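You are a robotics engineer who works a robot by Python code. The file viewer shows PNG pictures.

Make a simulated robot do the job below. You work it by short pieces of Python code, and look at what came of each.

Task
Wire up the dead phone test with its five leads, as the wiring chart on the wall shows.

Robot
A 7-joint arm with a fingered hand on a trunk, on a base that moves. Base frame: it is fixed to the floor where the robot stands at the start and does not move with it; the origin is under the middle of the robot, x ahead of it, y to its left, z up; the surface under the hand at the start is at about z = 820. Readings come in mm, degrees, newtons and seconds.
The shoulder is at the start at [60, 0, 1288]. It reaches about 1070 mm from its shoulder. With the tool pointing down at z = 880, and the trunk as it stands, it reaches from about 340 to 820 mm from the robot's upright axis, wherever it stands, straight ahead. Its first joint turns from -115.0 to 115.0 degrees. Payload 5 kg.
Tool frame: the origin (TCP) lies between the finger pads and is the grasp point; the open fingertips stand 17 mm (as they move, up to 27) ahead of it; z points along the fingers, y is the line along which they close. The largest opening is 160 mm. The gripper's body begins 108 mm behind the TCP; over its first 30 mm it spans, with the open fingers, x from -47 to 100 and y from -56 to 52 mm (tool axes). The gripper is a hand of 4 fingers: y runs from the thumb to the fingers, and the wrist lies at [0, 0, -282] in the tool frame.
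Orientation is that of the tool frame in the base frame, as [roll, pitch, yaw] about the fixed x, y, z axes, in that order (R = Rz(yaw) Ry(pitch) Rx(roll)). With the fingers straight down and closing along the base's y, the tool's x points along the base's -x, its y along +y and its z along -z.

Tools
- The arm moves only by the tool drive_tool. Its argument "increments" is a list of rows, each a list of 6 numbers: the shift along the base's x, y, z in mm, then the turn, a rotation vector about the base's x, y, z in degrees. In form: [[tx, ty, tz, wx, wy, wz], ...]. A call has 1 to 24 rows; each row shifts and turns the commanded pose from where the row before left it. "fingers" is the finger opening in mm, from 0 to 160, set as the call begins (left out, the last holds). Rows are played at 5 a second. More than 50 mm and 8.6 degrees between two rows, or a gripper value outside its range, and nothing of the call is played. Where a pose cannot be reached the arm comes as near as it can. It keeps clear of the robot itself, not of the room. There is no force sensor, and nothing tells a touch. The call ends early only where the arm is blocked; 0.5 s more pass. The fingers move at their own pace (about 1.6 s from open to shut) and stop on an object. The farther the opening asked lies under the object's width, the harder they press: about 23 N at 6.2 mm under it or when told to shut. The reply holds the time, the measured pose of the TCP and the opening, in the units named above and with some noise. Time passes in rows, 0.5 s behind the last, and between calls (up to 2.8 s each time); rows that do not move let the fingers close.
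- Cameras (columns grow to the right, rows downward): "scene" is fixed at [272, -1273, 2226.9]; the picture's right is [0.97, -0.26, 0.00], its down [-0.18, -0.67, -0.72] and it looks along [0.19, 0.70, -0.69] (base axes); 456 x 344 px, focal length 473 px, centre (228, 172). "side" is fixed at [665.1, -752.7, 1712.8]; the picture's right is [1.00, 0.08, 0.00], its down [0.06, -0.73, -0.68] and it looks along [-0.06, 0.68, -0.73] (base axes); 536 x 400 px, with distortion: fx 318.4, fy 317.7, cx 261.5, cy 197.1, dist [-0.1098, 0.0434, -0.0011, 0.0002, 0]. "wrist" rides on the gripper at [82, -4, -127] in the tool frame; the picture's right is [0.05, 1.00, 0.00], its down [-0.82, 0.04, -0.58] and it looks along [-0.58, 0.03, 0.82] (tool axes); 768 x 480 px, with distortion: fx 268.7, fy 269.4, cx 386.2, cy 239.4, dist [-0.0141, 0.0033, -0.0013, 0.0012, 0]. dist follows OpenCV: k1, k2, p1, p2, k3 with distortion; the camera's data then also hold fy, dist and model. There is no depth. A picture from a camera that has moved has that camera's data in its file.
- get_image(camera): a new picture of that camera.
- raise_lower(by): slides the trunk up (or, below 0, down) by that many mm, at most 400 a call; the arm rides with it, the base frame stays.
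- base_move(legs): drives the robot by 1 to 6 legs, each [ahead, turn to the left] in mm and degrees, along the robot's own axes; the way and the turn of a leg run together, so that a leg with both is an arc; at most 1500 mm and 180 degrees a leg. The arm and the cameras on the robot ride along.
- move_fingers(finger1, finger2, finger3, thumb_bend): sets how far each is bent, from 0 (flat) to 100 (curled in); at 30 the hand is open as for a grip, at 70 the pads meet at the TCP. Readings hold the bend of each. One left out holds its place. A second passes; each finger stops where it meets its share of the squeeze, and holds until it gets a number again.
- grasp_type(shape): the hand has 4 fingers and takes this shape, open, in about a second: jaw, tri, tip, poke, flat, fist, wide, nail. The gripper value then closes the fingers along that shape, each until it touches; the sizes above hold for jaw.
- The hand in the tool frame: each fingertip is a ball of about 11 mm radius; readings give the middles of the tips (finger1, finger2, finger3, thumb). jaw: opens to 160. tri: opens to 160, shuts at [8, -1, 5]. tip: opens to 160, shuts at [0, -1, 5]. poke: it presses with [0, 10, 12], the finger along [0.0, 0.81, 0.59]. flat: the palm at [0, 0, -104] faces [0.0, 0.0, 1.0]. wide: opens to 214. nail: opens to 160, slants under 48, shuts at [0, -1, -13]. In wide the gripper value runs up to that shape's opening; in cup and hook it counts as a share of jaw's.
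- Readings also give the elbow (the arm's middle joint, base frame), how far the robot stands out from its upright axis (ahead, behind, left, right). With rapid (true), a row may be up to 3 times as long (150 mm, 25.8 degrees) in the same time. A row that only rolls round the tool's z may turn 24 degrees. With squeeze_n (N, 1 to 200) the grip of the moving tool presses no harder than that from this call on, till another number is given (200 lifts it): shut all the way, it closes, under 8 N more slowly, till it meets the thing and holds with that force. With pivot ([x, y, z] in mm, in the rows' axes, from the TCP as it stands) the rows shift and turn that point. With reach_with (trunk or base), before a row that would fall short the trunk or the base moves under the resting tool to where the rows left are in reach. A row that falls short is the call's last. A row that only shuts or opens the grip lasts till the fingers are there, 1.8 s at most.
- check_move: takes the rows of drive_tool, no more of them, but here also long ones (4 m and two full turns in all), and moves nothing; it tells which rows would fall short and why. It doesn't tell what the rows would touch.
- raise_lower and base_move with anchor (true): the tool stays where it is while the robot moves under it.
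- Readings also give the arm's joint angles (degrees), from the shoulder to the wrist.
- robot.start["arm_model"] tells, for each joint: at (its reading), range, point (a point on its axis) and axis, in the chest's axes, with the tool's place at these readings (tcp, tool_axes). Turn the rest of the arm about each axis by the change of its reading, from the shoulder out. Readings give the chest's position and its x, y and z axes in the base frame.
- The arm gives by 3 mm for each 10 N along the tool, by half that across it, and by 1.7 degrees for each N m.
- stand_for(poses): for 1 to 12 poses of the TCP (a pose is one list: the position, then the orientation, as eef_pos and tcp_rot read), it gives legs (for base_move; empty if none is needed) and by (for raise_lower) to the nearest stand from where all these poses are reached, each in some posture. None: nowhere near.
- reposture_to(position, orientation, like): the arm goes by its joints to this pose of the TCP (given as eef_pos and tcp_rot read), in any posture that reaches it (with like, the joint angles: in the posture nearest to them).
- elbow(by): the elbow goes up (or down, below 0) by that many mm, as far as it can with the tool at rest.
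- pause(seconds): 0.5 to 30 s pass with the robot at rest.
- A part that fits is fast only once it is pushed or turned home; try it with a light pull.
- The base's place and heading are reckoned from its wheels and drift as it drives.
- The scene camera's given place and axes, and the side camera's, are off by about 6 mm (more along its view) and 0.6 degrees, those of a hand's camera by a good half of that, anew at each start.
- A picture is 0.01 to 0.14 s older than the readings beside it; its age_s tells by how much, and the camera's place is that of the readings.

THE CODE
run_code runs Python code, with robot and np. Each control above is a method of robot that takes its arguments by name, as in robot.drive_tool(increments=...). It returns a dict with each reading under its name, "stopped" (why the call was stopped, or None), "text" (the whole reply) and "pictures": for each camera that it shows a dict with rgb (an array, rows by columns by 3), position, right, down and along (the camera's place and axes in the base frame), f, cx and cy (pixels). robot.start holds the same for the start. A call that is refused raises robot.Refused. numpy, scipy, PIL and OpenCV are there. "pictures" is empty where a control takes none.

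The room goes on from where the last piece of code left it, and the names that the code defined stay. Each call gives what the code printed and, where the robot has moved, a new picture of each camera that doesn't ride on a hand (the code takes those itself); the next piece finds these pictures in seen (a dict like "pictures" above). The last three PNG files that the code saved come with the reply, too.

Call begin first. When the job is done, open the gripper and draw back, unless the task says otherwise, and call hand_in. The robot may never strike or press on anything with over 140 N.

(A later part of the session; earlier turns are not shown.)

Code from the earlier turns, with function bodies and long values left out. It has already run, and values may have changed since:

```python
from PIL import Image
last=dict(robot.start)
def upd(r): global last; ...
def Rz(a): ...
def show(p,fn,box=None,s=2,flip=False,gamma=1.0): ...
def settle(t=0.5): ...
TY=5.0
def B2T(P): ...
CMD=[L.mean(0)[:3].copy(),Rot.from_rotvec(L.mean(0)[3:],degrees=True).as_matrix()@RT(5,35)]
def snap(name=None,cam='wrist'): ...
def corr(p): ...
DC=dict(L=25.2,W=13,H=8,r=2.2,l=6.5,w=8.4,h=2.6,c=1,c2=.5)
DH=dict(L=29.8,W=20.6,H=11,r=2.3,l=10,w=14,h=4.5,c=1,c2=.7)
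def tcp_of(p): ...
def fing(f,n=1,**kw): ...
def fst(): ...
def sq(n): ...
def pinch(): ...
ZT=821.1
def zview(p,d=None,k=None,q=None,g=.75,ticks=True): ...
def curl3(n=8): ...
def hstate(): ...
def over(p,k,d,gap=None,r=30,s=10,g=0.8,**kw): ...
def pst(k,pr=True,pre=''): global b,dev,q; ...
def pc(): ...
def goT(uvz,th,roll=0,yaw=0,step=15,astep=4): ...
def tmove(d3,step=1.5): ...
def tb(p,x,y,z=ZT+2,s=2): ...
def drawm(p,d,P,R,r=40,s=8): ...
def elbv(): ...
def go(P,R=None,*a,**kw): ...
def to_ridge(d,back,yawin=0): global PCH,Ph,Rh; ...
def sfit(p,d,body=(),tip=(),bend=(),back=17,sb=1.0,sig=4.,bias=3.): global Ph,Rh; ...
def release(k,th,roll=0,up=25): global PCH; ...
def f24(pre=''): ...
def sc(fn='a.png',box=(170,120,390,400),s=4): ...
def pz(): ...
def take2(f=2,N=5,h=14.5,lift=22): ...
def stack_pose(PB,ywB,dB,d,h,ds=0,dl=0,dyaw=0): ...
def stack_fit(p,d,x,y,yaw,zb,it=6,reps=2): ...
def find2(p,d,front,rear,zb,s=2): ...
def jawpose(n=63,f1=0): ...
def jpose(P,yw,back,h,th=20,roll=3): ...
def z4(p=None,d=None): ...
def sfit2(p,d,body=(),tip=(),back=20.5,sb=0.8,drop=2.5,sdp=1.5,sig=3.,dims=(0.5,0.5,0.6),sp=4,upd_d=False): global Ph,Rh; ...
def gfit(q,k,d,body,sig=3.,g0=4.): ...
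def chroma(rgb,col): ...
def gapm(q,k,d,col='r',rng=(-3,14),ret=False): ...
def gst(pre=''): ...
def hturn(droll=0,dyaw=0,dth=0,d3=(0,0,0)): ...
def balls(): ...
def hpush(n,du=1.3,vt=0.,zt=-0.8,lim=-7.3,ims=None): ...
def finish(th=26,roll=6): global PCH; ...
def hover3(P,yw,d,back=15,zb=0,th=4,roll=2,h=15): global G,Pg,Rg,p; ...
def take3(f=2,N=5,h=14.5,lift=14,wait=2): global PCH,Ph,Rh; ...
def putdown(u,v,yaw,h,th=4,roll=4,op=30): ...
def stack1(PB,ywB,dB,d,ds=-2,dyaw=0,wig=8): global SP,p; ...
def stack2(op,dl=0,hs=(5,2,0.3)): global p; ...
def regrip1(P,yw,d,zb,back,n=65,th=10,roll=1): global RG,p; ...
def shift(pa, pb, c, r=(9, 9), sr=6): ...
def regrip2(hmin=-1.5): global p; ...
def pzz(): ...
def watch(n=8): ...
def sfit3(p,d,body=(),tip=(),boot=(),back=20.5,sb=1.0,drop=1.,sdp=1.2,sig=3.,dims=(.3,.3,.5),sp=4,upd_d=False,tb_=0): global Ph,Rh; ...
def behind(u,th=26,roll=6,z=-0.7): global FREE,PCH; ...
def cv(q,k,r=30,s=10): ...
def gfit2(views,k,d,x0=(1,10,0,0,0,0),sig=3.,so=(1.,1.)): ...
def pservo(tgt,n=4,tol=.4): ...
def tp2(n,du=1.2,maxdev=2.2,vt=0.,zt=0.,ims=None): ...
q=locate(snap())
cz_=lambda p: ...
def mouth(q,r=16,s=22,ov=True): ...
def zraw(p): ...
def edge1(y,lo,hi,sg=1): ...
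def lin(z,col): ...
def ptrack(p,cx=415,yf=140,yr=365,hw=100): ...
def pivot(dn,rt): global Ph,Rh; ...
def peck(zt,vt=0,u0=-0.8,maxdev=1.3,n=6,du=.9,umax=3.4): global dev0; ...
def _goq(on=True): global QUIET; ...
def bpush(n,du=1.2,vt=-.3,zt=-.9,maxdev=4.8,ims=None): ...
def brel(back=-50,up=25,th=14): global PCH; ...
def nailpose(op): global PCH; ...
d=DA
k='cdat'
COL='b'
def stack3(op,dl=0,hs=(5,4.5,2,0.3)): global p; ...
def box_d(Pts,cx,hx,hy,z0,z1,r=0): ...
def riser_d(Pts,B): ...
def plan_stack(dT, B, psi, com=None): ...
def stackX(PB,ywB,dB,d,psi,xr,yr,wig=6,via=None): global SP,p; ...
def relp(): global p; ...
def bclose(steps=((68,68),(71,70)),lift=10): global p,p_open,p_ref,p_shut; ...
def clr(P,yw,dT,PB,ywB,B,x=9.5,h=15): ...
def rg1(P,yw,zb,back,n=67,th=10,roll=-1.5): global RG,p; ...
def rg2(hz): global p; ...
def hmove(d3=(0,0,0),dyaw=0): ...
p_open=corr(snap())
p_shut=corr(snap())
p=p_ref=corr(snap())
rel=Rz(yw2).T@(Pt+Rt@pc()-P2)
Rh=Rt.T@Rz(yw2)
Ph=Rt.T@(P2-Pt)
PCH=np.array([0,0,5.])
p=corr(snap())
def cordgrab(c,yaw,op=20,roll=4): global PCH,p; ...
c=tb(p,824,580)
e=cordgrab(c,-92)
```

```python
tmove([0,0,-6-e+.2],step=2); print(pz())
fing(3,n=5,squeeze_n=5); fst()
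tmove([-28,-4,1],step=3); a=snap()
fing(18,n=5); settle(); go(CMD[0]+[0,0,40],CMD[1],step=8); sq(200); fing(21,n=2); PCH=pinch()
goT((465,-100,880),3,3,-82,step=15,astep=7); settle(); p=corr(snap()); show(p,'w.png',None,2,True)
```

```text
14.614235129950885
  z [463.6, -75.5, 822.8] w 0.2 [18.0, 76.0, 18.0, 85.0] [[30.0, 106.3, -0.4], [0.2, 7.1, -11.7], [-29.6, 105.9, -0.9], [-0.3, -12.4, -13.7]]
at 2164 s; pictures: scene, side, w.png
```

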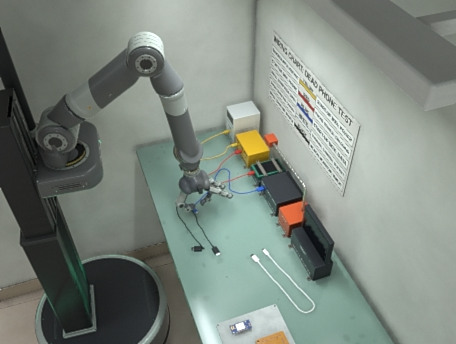

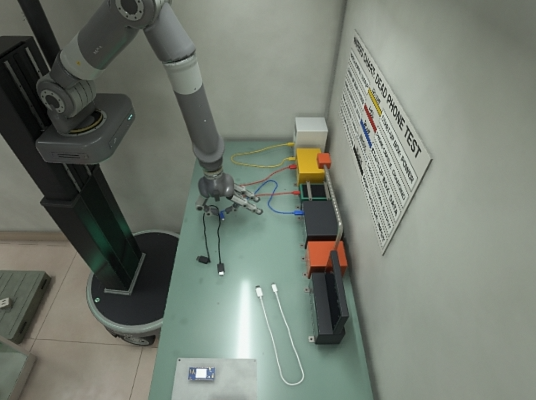

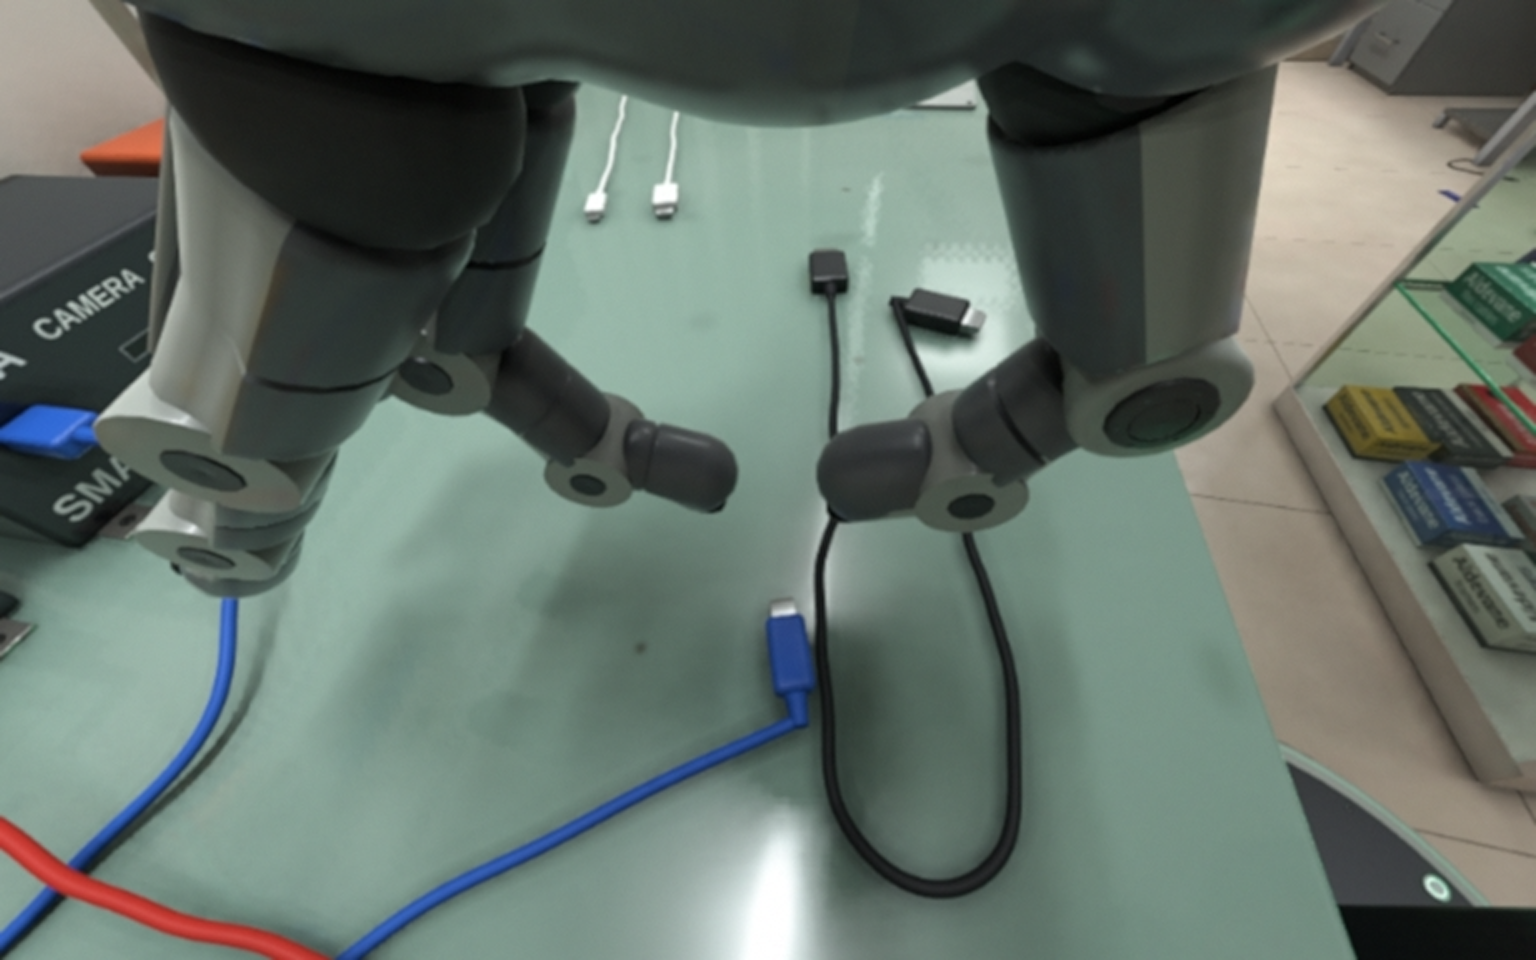

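```python
c=tb(p,822,560); print(c); e=cordgrab(c,-92,roll=3)
tmove([0,0,-6.8-e],step=2); print(pz()); ims=[z4(a),z4()]
fing(2,n=5,squeeze_n=5); fst(); ims.append(z4())
tmove([-8,-1,.5],step=3); ims.append(z4()); Image.fromarray(np.hstack(ims)).save('a.png')
```

```text
[ 455. -112.  823.]
dz 2.3
11.508866126051771
  z [463.4, -71.7, 820.8] w 0.1 [12.0, 75.0, 12.0, 83.0] [[29.9, 112.3, -4.6], [0.6, 6.9, -10.7], [-30.2, 113.2, -4.9], [0.7, -10.9, -13.3]]
at 2172 s; pictures: scene, side, a.png
```

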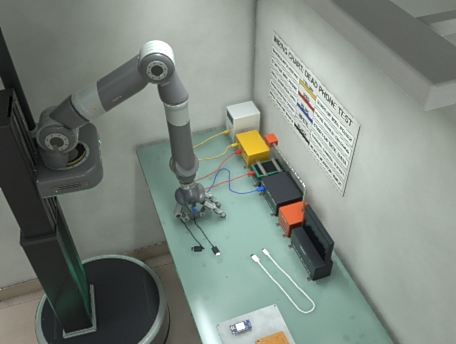

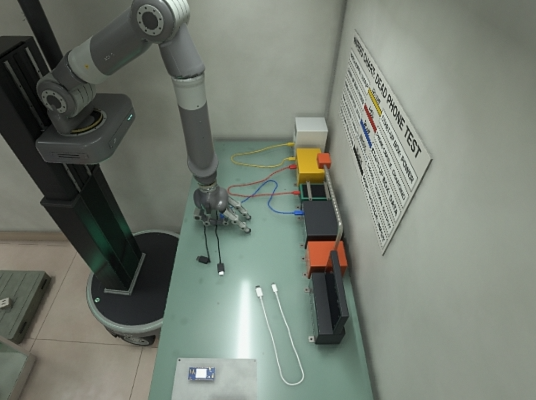

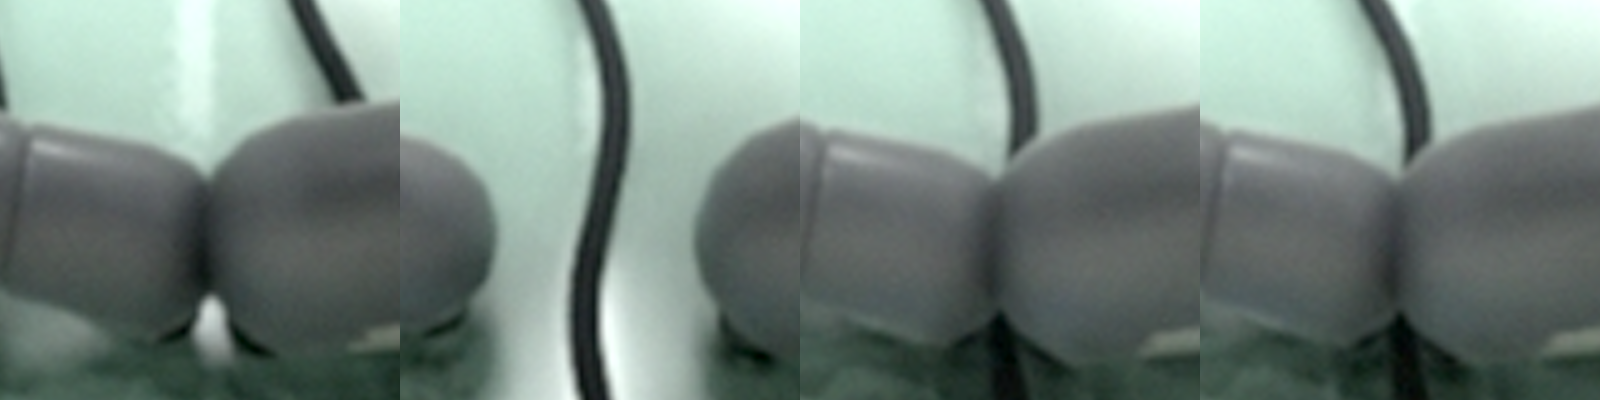

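```python
tmove([-22,-3,1],step=3)
fing(18,n=5); settle(); go(CMD[0]+[0,0,40],CMD[1],step=8); sq(200); fing(21,n=2); PCH=pinch()
goT((465,-95,880),3,3,-82,step=15,astep=7); settle(); p=corr(snap()); show(p,'w.png',None,2,True)
```

```text
at 2182 s; pictures: scene, side, w.png
```

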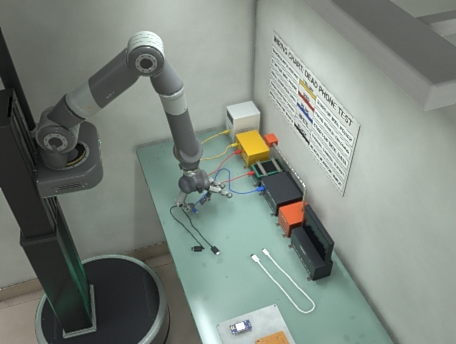

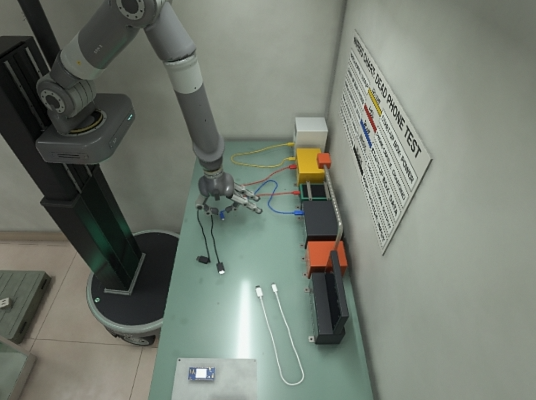

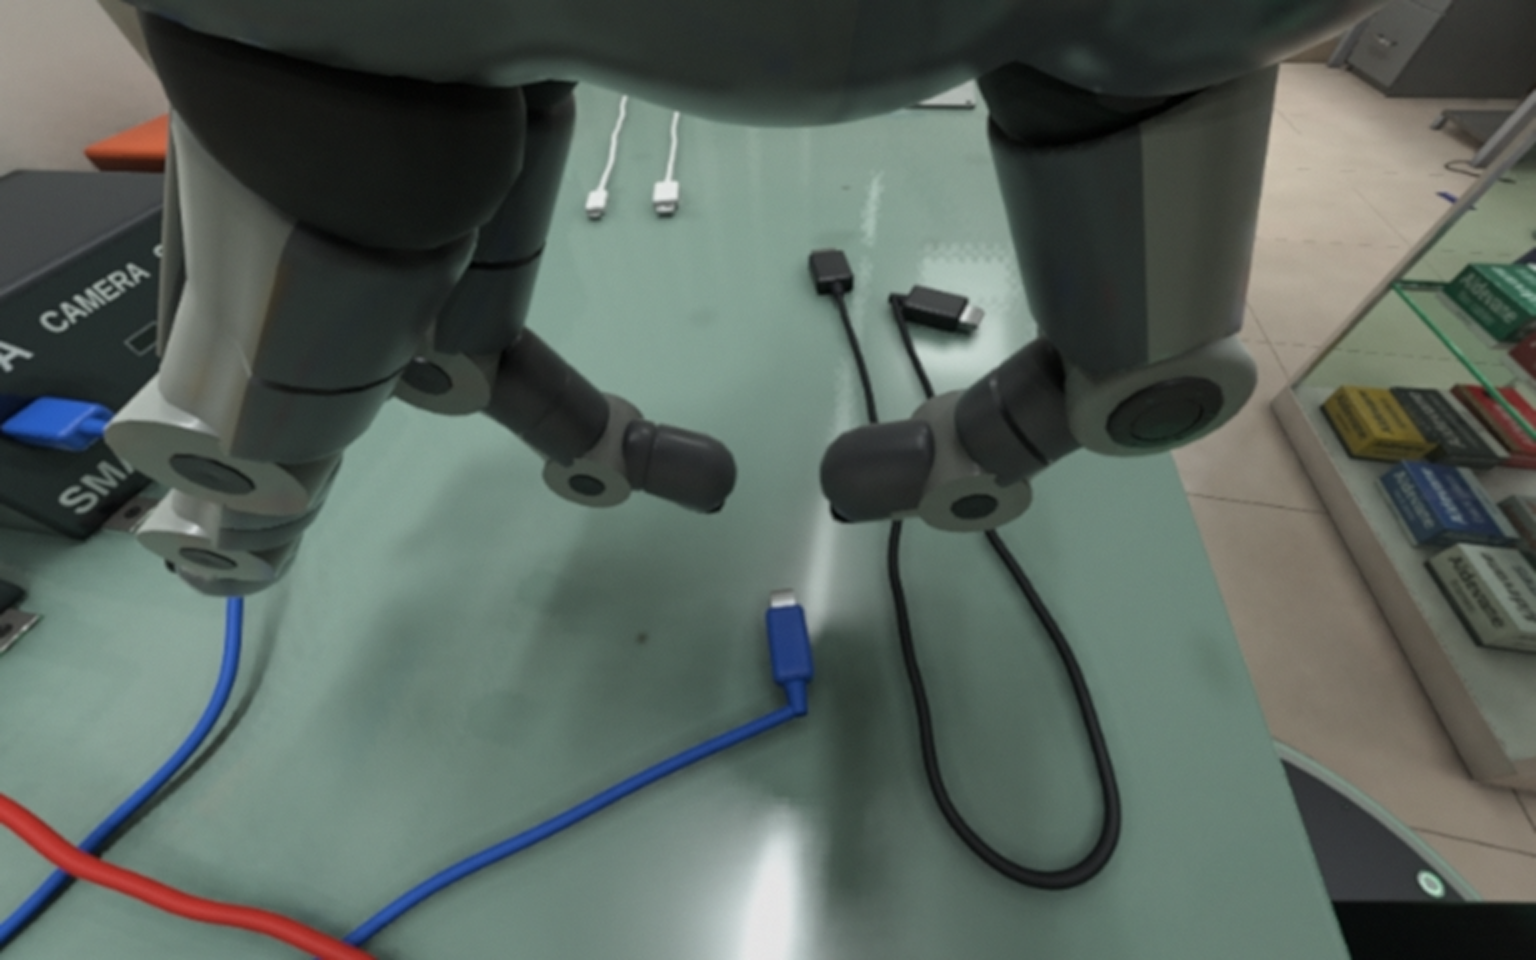

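```python
d=DC;k='bdat';COL='b'; ZC=np.array([378,236])
P,yw=find2(p,d,(785,606),(795,673),0); hover3(P,yw,d,back=13,zb=0,roll=2.5)
```

```text
click [471.2 -46.6 828.7] -67.7 len 21.8
plug [471.51 -45.73 824.7 ] yaw -67.6 e 5.3
seen [465.1 -88.6 824.7] -73.6 e 4.9 shift [-0.4 -2.   0. ] off [ 2.9 -1.8  2.8]
t 2183.9 pos [470.5, -34.9, 836.3] rot [177.4, 3.5, 112.6] w 20.6 J [1.4, 50.2, -2.1, 125.4, -36.6, 0.8, 10.8] elb [383.0, -11.2, 1505.0] chest [-1.4, -0.0, 1288.8]
at 2184 s; pictures: scene, side, b.png
```

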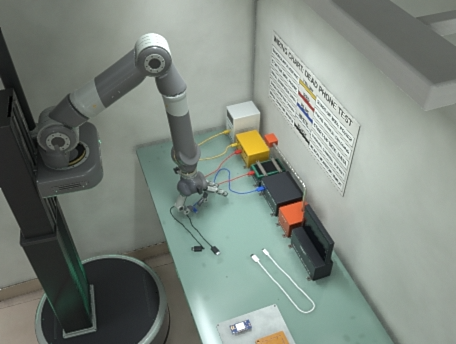

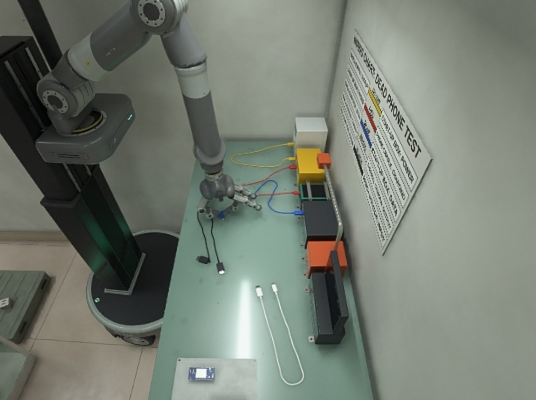

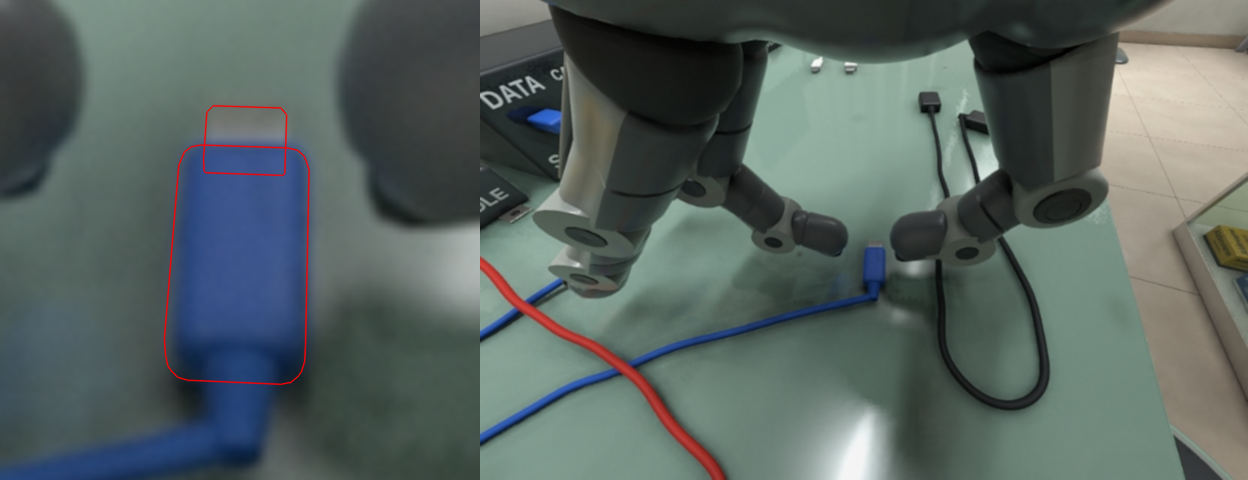

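```python
p=take3(f=0,N=5,h=14)
Ph=Ph-Rh[:,0]*1.0
goT((465,-80,864),4,3,-75,step=6); goT((490,-200,866),4,3,-95,step=8); goT((500,-300,866),4,3,-110,step=8); settle(); fst()
p=corr(snap()); show(p,'w.png',None,2,True); sc('b.png',box=(190,130,330,290),s=5)
```

```text
dz 2.0 h 13.0
w 6.7 [12.0, 74.0, 13.0, 59.0]
w 5.4
  z [464.9, -35.5, 836.9] w 5.4 [21.0, 74.0, 23.0, 59.0] [[30.2, 101.9, 0.8], [-0.5, 11.6, -12.2], [-30.3, 100.1, 2.0], [-0.5, -16.5, -14.6]]
  z [528.8, -257.7, 853.8] w 4.4 [23.0, 73.0, 23.0, 59.0] [[30.1, 98.9, 2.0], [0.5, 11.5, -10.8], [-30.3, 100.1, 2.0], [-0.4, -16.2, -14.1]]
at 2204 s; pictures: scene, side, a.png, w.png, b.png
```

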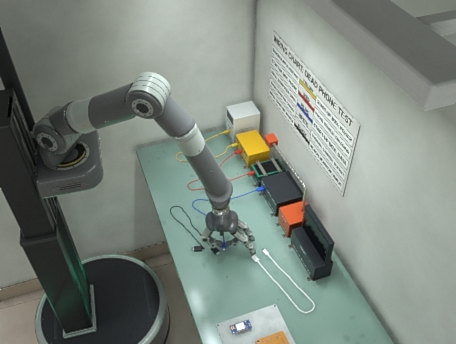

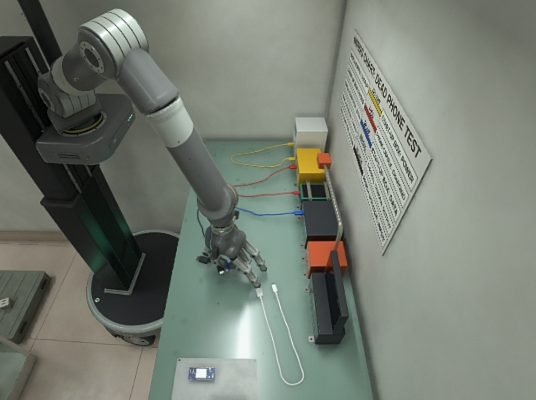

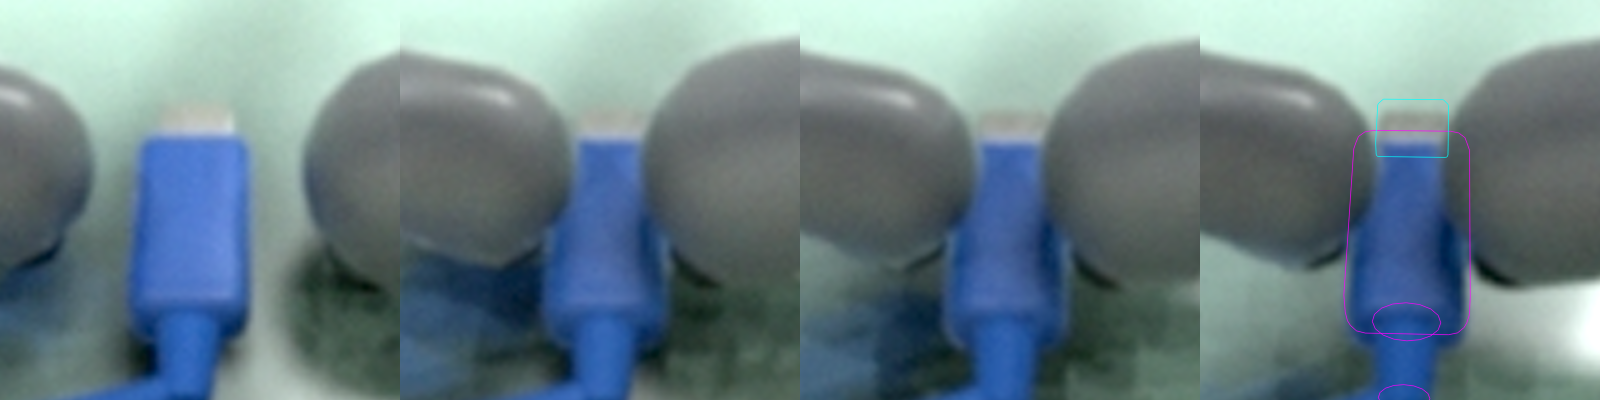

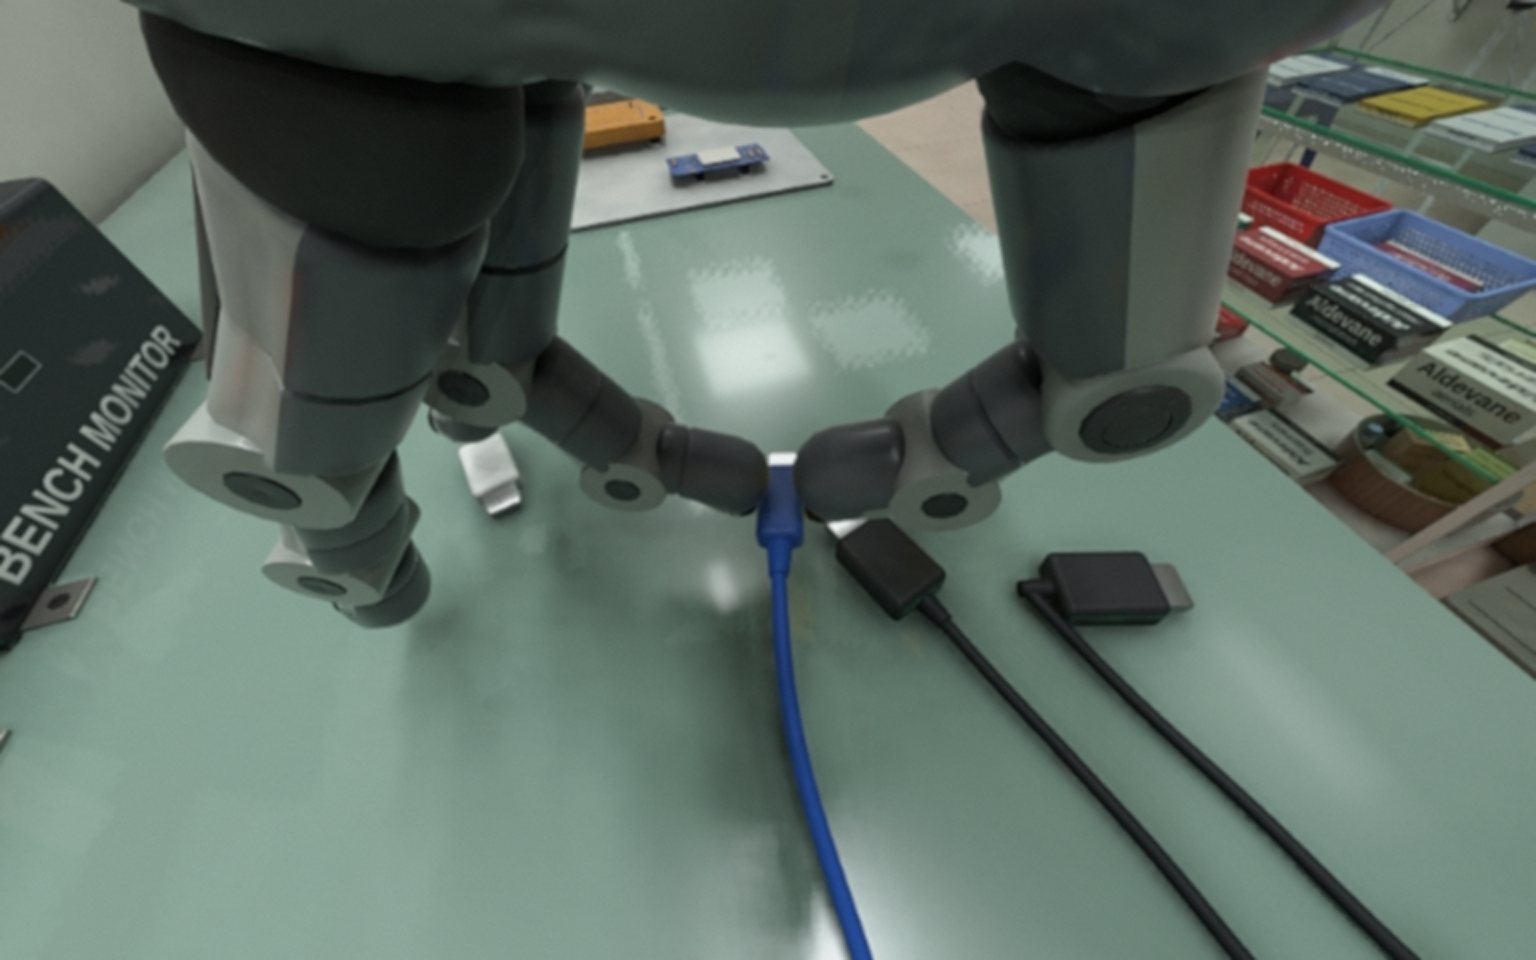

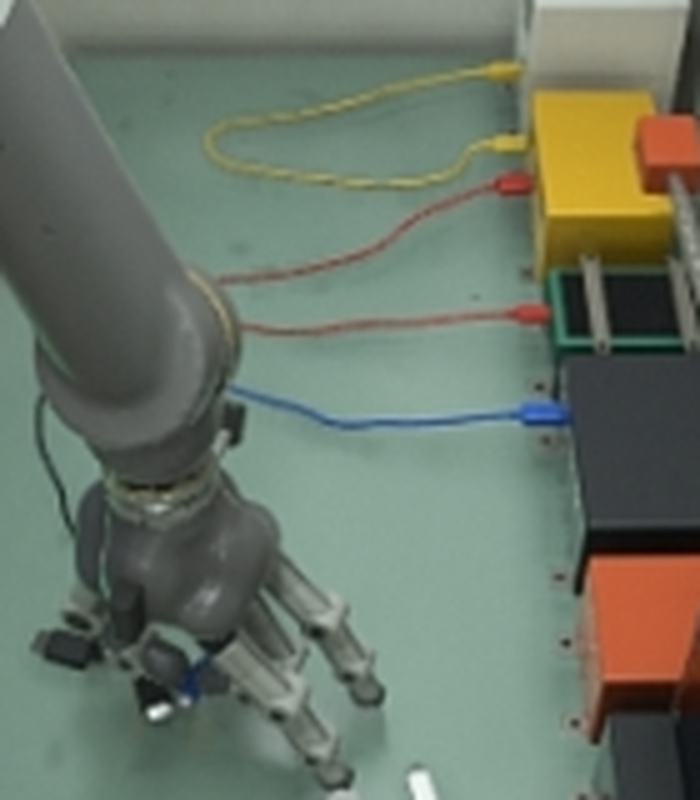

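```python
PH,ywH=find2(p,DH,(862,529),(920,587),0); print(ywH-TY); Image.fromarray(drawm(p,DH,PH,Rz(ywH),r=40,s=6)).save('a.png')
for psi in (0,-8,-15,-60,-75): print(psi,plan_stack(DC,DH,psi))
```

```text
click [ 501.8 -259.3  832.1] -67.1 len 25.2
plug [ 501.55 -259.96  826.4 ] yaw -67.4 e 3.3
-72.39490044025104
0 (np.float64(4.539605509609727), np.float64(-36.0), np.float64(-0.5), np.float64(1.0), np.float64(4.7))
-8 (np.float64(4.538757165458772), np.float64(-35.5), np.float64(-1.5), np.float64(1.0), np.float64(5.0))
-15 (np.float64(3.1035847929838702), np.float64(-37.0), np.float64(-2.0), np.float64(0.3), np.float64(3.1))
-60 (np.float64(3.9954137367378166), np.float64(-30.0), np.float64(15.0), np.float64(0.8), np.float64(4.0))
-75 (np.float64(6.229183954669994), np.float64(-25.0), np.float64(14.0), np.float64(2.4), np.float64(6.2))
at 2204 s; pictures: a.png
```

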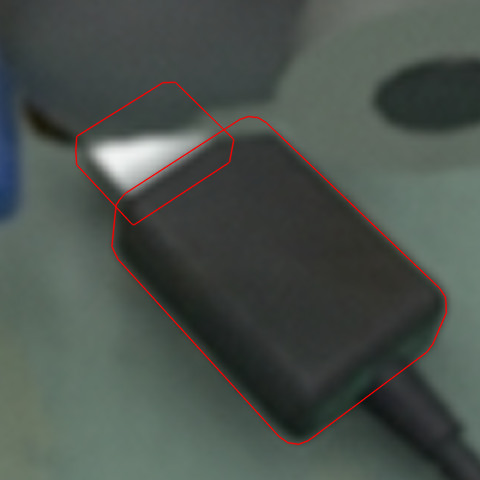

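```python
stackX(PH,ywH,DH,d,-6,-34.5,-0.8,wig=25); stack3(op=22,hs=(6,2,0.5))
```

```text
rel [-1.1 -1.2 12.2]
 2207.9 [23.0, 74.0, 23.0, 59.0] [  0.5  11.5 -10.8] [ -0.2 -17.3 -13.5] gap 4.9
6 [-0.2  0.7  5.4] 3.9
2 [-0.2  2.1  2.2] 3.9
0.5 [0.7 2.2 1.4] 3.9
at 2214 s; pictures: scene, side, b.png, a.png, w.png
```

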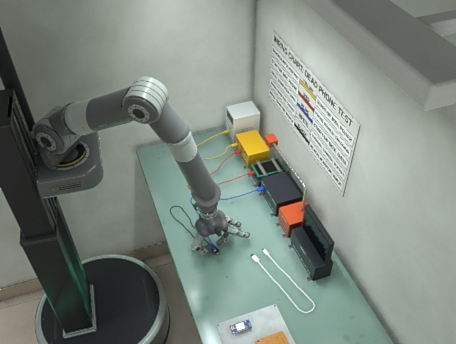

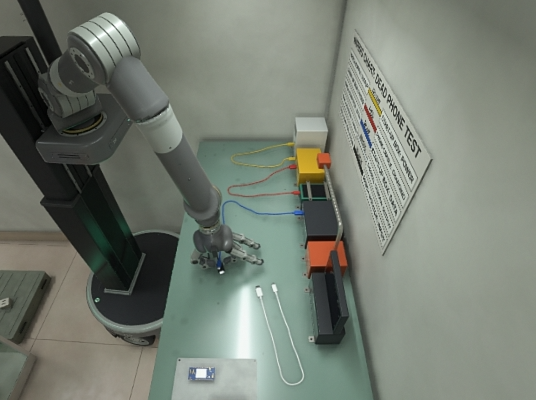

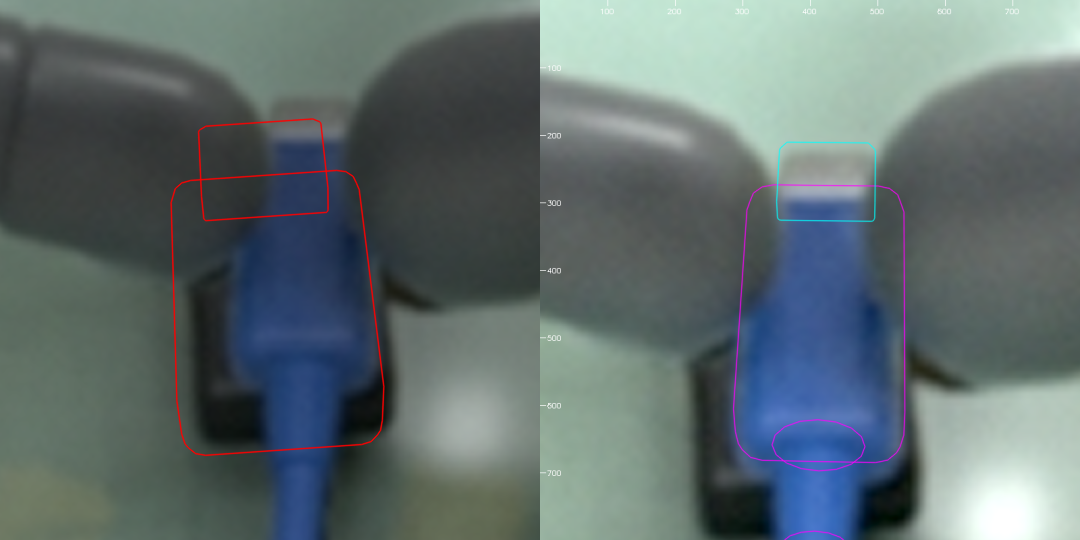

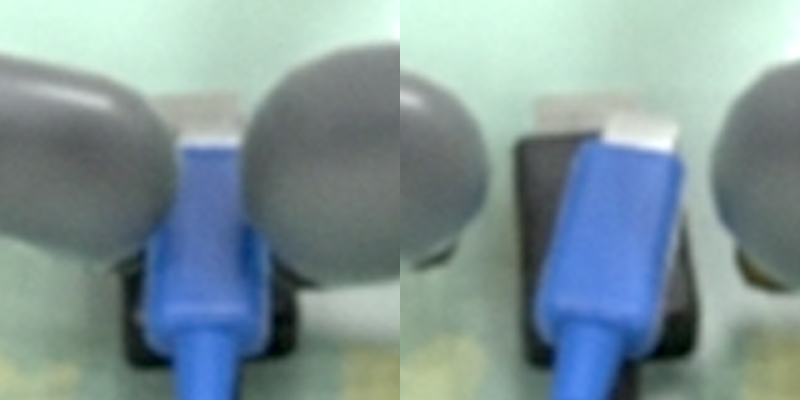

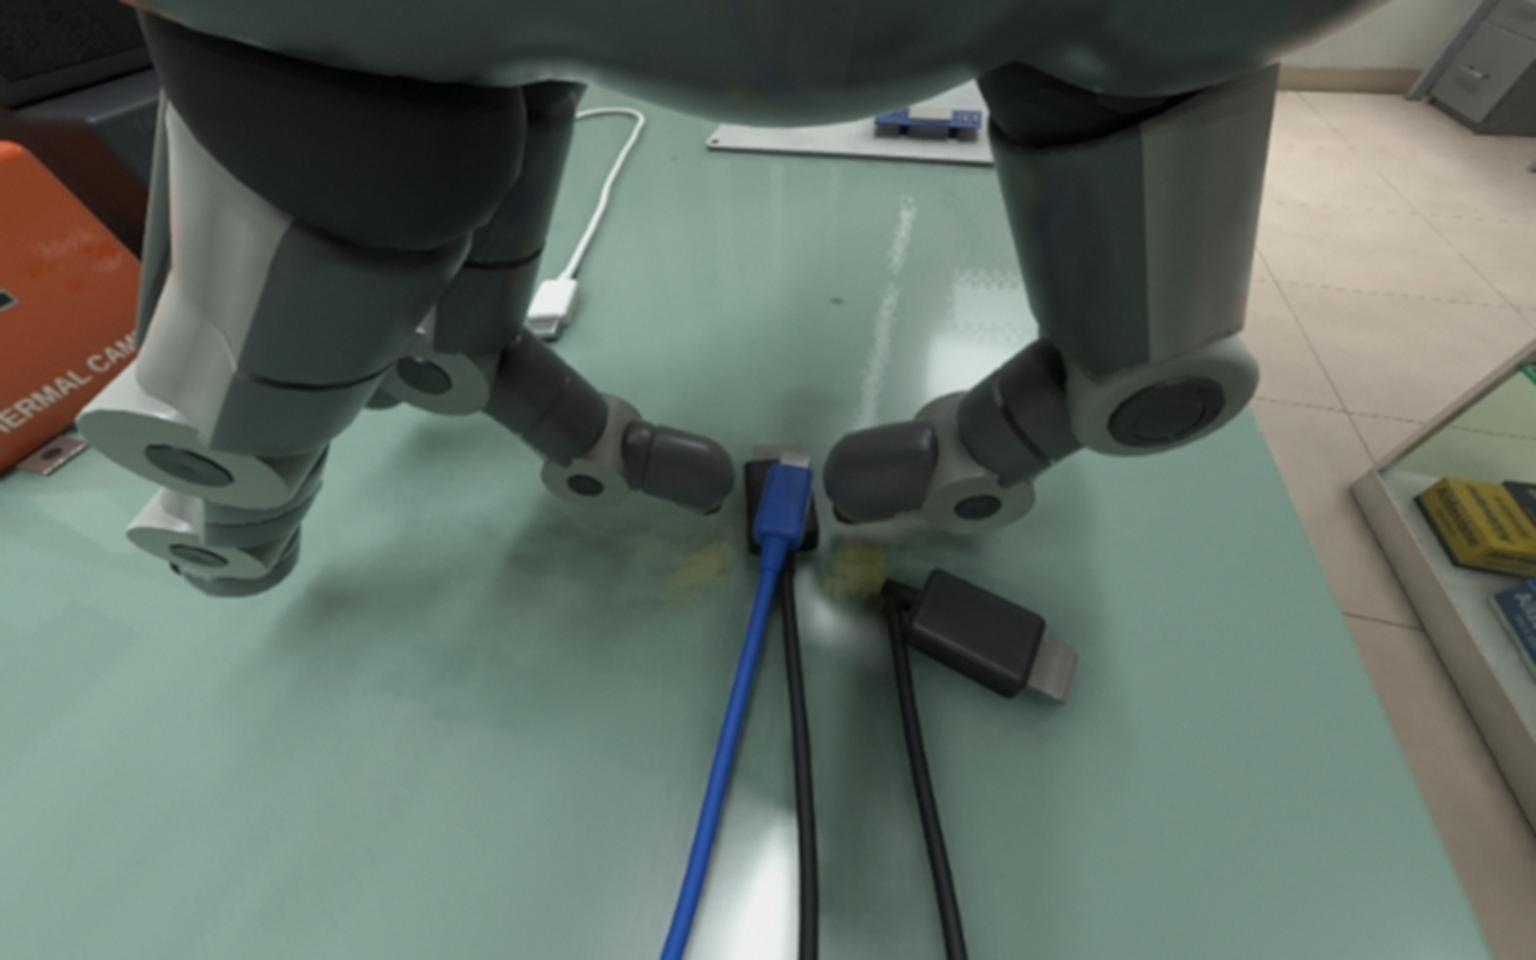

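```python
P,yw=find2(p,d,(791,467),(779,532),10.8)
regrip1(P,yw,d,10.8,back=32.8,n=66,th=10,roll=-1); curl3(4)
upd(robot.move_fingers(finger2=67,thumb_bend=67)); ZC=np.array([378,246]); rg2(15.2)
```

```text
click [ 494.3 -252.1  839.5] -80.4 len 22.3
plug [ 494.6  -252.75  835.5 ] yaw -82.1 e 5.0
  z [493.1, -240.4, 874.6] w 136.8 [0.0, 66.0, 100.0, 66.0] [[30.9, 125.6, -16.1], [-0.4, 18.1, 5.0], [-29.1, -25.3, -52.7], [0.2, -20.9, 4.1]]
[-1.99 -0.36  0.  ] -0.9902070264982967 4.201290828681647 off [ 1.36 -0.94  1.33]
t 2229.8 pos [492.0, -218.5, 856.1] rot [-179.1, 9.9, 98.3] w 136.8 J [22.2, 50.4, 0.5, 114.7, -46.0, 16.3, 6.5] elb [361.1, -123.6, 1505.0] chest [-0.5, -0.1, 1287.5]
curl3 1  z [492.0, -218.5, 856.1] w 136.8 [0.0, 66.0, 100.0, 66.0] [[30.0, 126.0, -16.6], [-0.4, 18.1, 5.0], [-29.1, -25.3, -52.7], [0.2, -20.9, 4.1]]
pinch rel shoulder [-31.4  -0.2   9.6]
z 14.5
pinch rel shoulder [-33.1   1.    0.4]
 2241.8 [0.0, 67.0, 100.0, 67.0] [ 0.1 16.6  5.4] [ -0.6 -18.6   4.2] gap 11.2
at 2242 s; pictures: scene, side, b.png, a.png
```

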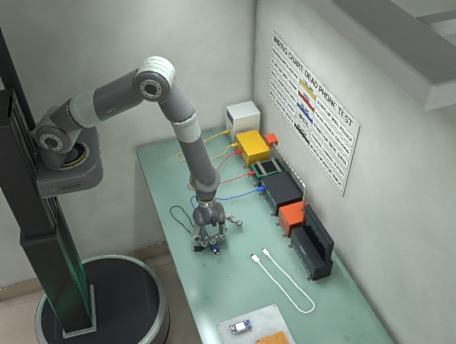

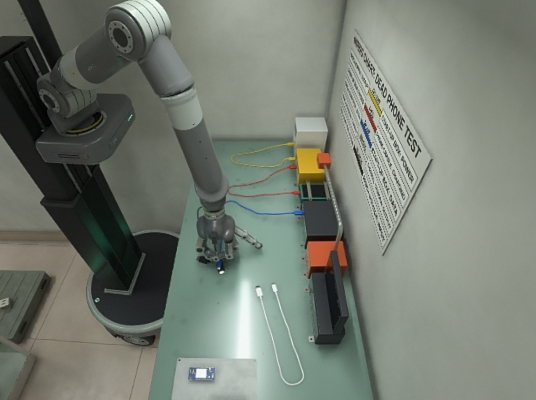

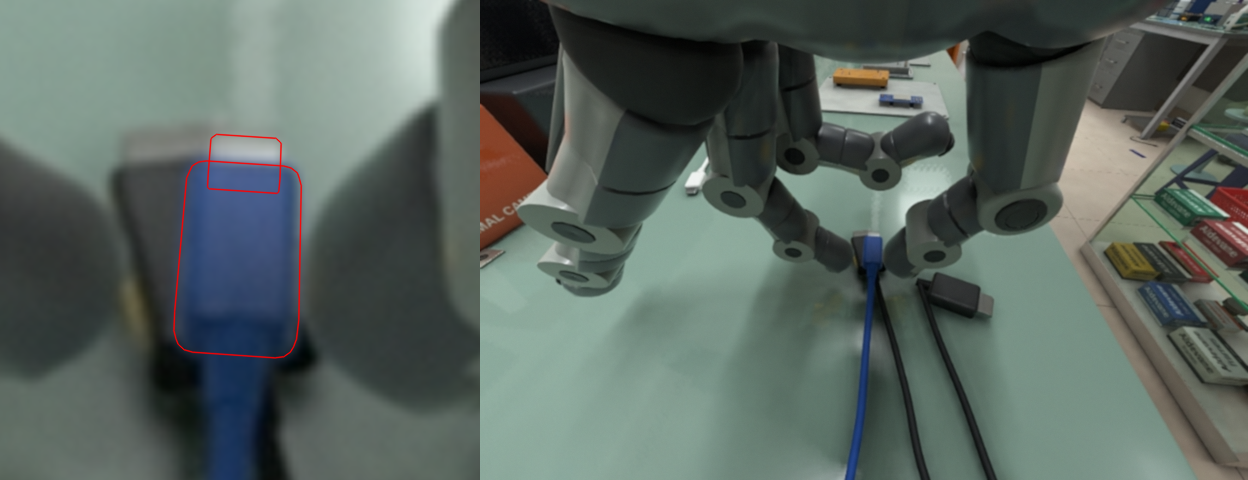

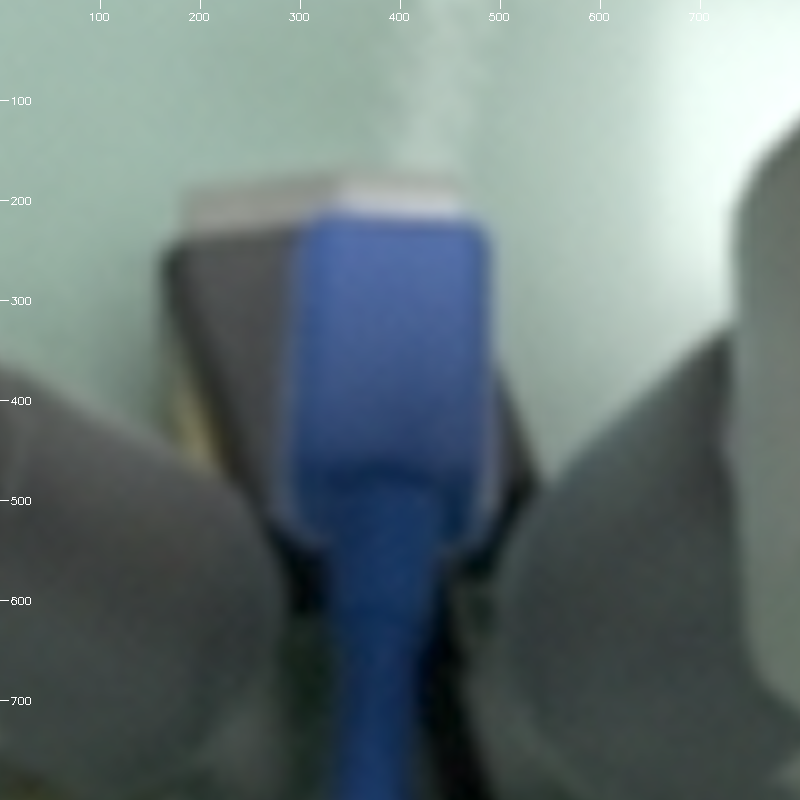

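```python
def bclose2(lift=10,n2=(70,70)):
    global p,p_open,p_shut,p_ref
    p_open=corr(snap()); ims=[z4(p_open)]
    upd(robot.move_fingers(finger2=69,thumb_bend=69)); f24(); watch(2); p_open=corr(snap()); ims.append(z4(p_open))
    if last['bend'][3]>=68:
        upd(robot.move_fingers(finger2=n2[0],thumb_bend=n2[1])); f24(); watch(7); p_shut=corr(snap()); ims.append(z4(p_shut))
        if last['bend'][3]>=68:
            go(CMD[0]+[0,0,3],CMD[1],step=1); settle()
            go(CMD[0]+[0,0,lift-3],CMD[1],step=2); settle(3); f24(); p=p_ref=corr(snap()); ims.append(z4(p)); Image.fromarray(zview(p)).save('b.png')
    Image.fromarray(np.hstack(ims)).save('a.png')
hmove((0.5,0,0.8)); bclose2()
```

```text
2243.6 [0.0, 69.0, 100.0, 69.0] [ 0.3 13.1  6.2] [  0.1 -14.9   3.9] gap 4.1
(13.1 6.2|-14.9 3.9) (13.1 6.2|-14.9 3.9) [0.0, 69.0, 100.0, 69.0]
 2245.8 [0.0, 69.0, 100.0, 70.0] [ 0.2 12.1  6.7] [ -0.4 -13.4   3.6] gap 1.7
(12.1 6.7|-13.4 3.6) (12.1 6.7|-13.4 3.6) (12.1 6.7|-13.4 3.6) (12.1 6.7|-13.4 3.6) (12.1 6.7|-13.4 3.6) (12.1 6.7|-13.4 3.6) (12.1 6.7|-13.4 3.6) [0.0, 69.0, 100.0, 70.0]
 2254.8 [0.0, 69.0, 100.0, 70.0] [ 0.2 12.1  6.7] [ -0.4 -13.4   3.6] gap 1.7
at 2255 s; pictures: scene, side, b.png, a.png
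```

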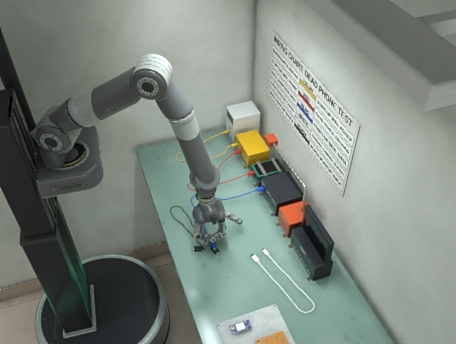

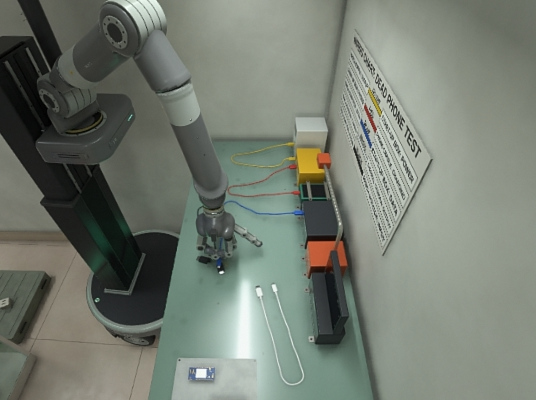

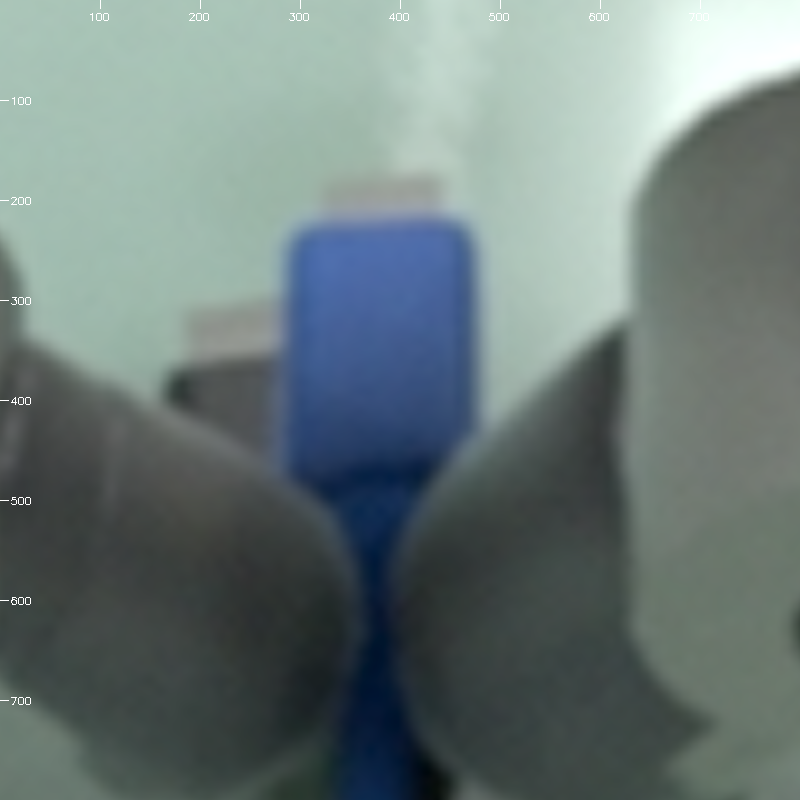

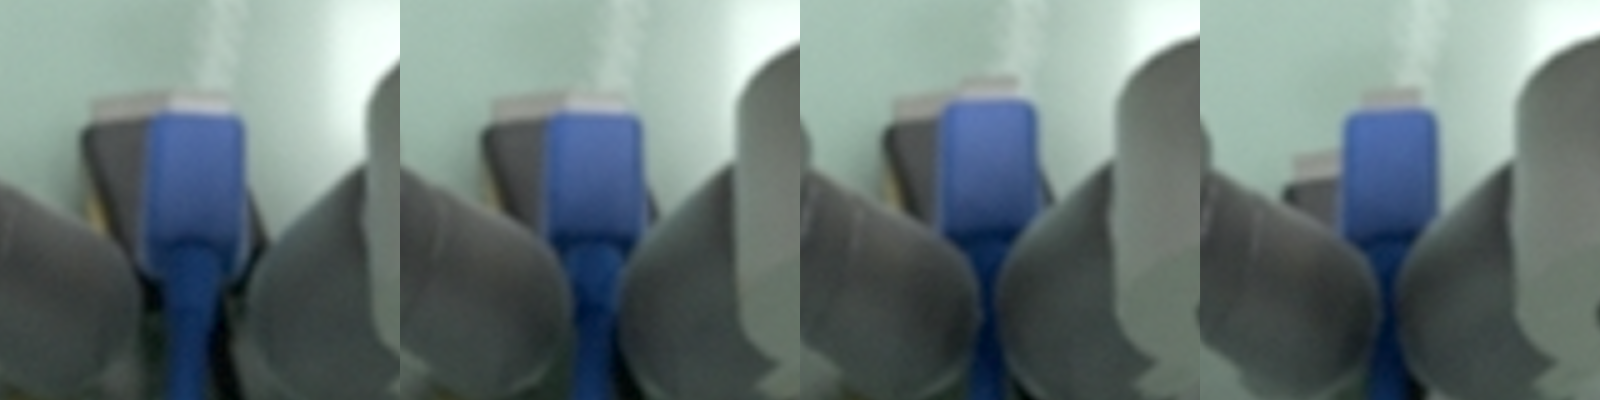

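```python
def prior():
    global Rh,Ph,PCH,rel
    P2,yw2,e=stack_fit(p_open,d,*(RG['P']+Rz(RG['yw'])[:,0]*1)[:2],RG['yw'],RG['zb']); Pt,Rt=tcp_of(p_open); rel=Rz(yw2).T@(Pt+Rt@pc()-P2); print(rel.round(1),e)
    Rh=Rt.T@Rz(yw2); Ph=Rt.T@(P2-Pt); PCH=pc(); hstate(); return zview(p_open,d)
a_=prior(); TK=dict(cx=380,yf=222,yr=472,hw=97); print(ptrack(p_open,**TK),ptrack(p_shut,**TK),ptrack(p_ref,**TK))
sfit3(p,d,body=[(286,290),(283,400),(476,290),(479,400),(330,222),(380,219),(430,216)],tip=[(345,180),(420,176),(323,200),(444,196)],back=-rel[0]+.5,sb=1.0,drop=rel[2]+.2,sdp=.7,sp=1.5,dims=(.5,.3,.5))
Image.fromarray(np.hstack([a_,zview(p,d)])).save('b.png'); T0=ptrack(p_ref,**TK)
```

```text
[-34.9   0.4   1.2] 4.432897767578284
shoulder rel pinch [34.91 -0.37 -1.15] hand tilt,roll,yaw rel plug [ 9.85 -0.86 -1.15]
[388.3 192.2 222.9 460.3] [377.2 194.6 197.4 450.7] [380.3 189.8 217.1 458.2]
res [ 0. -2. -1. -1. -1. -0.  1. -0.  1. -2. -0.] sd [0.74 0.1  0.6  2.33 0.9  0.6 ] dims [12.51, 7.55, 24.7]
shoulder rel pinch [35.67 -0.24 -1.4 ] hand tilt,roll,yaw rel plug [ 9.29  4.24 -1.5 ]
at 2255 s; pictures: b.png
```

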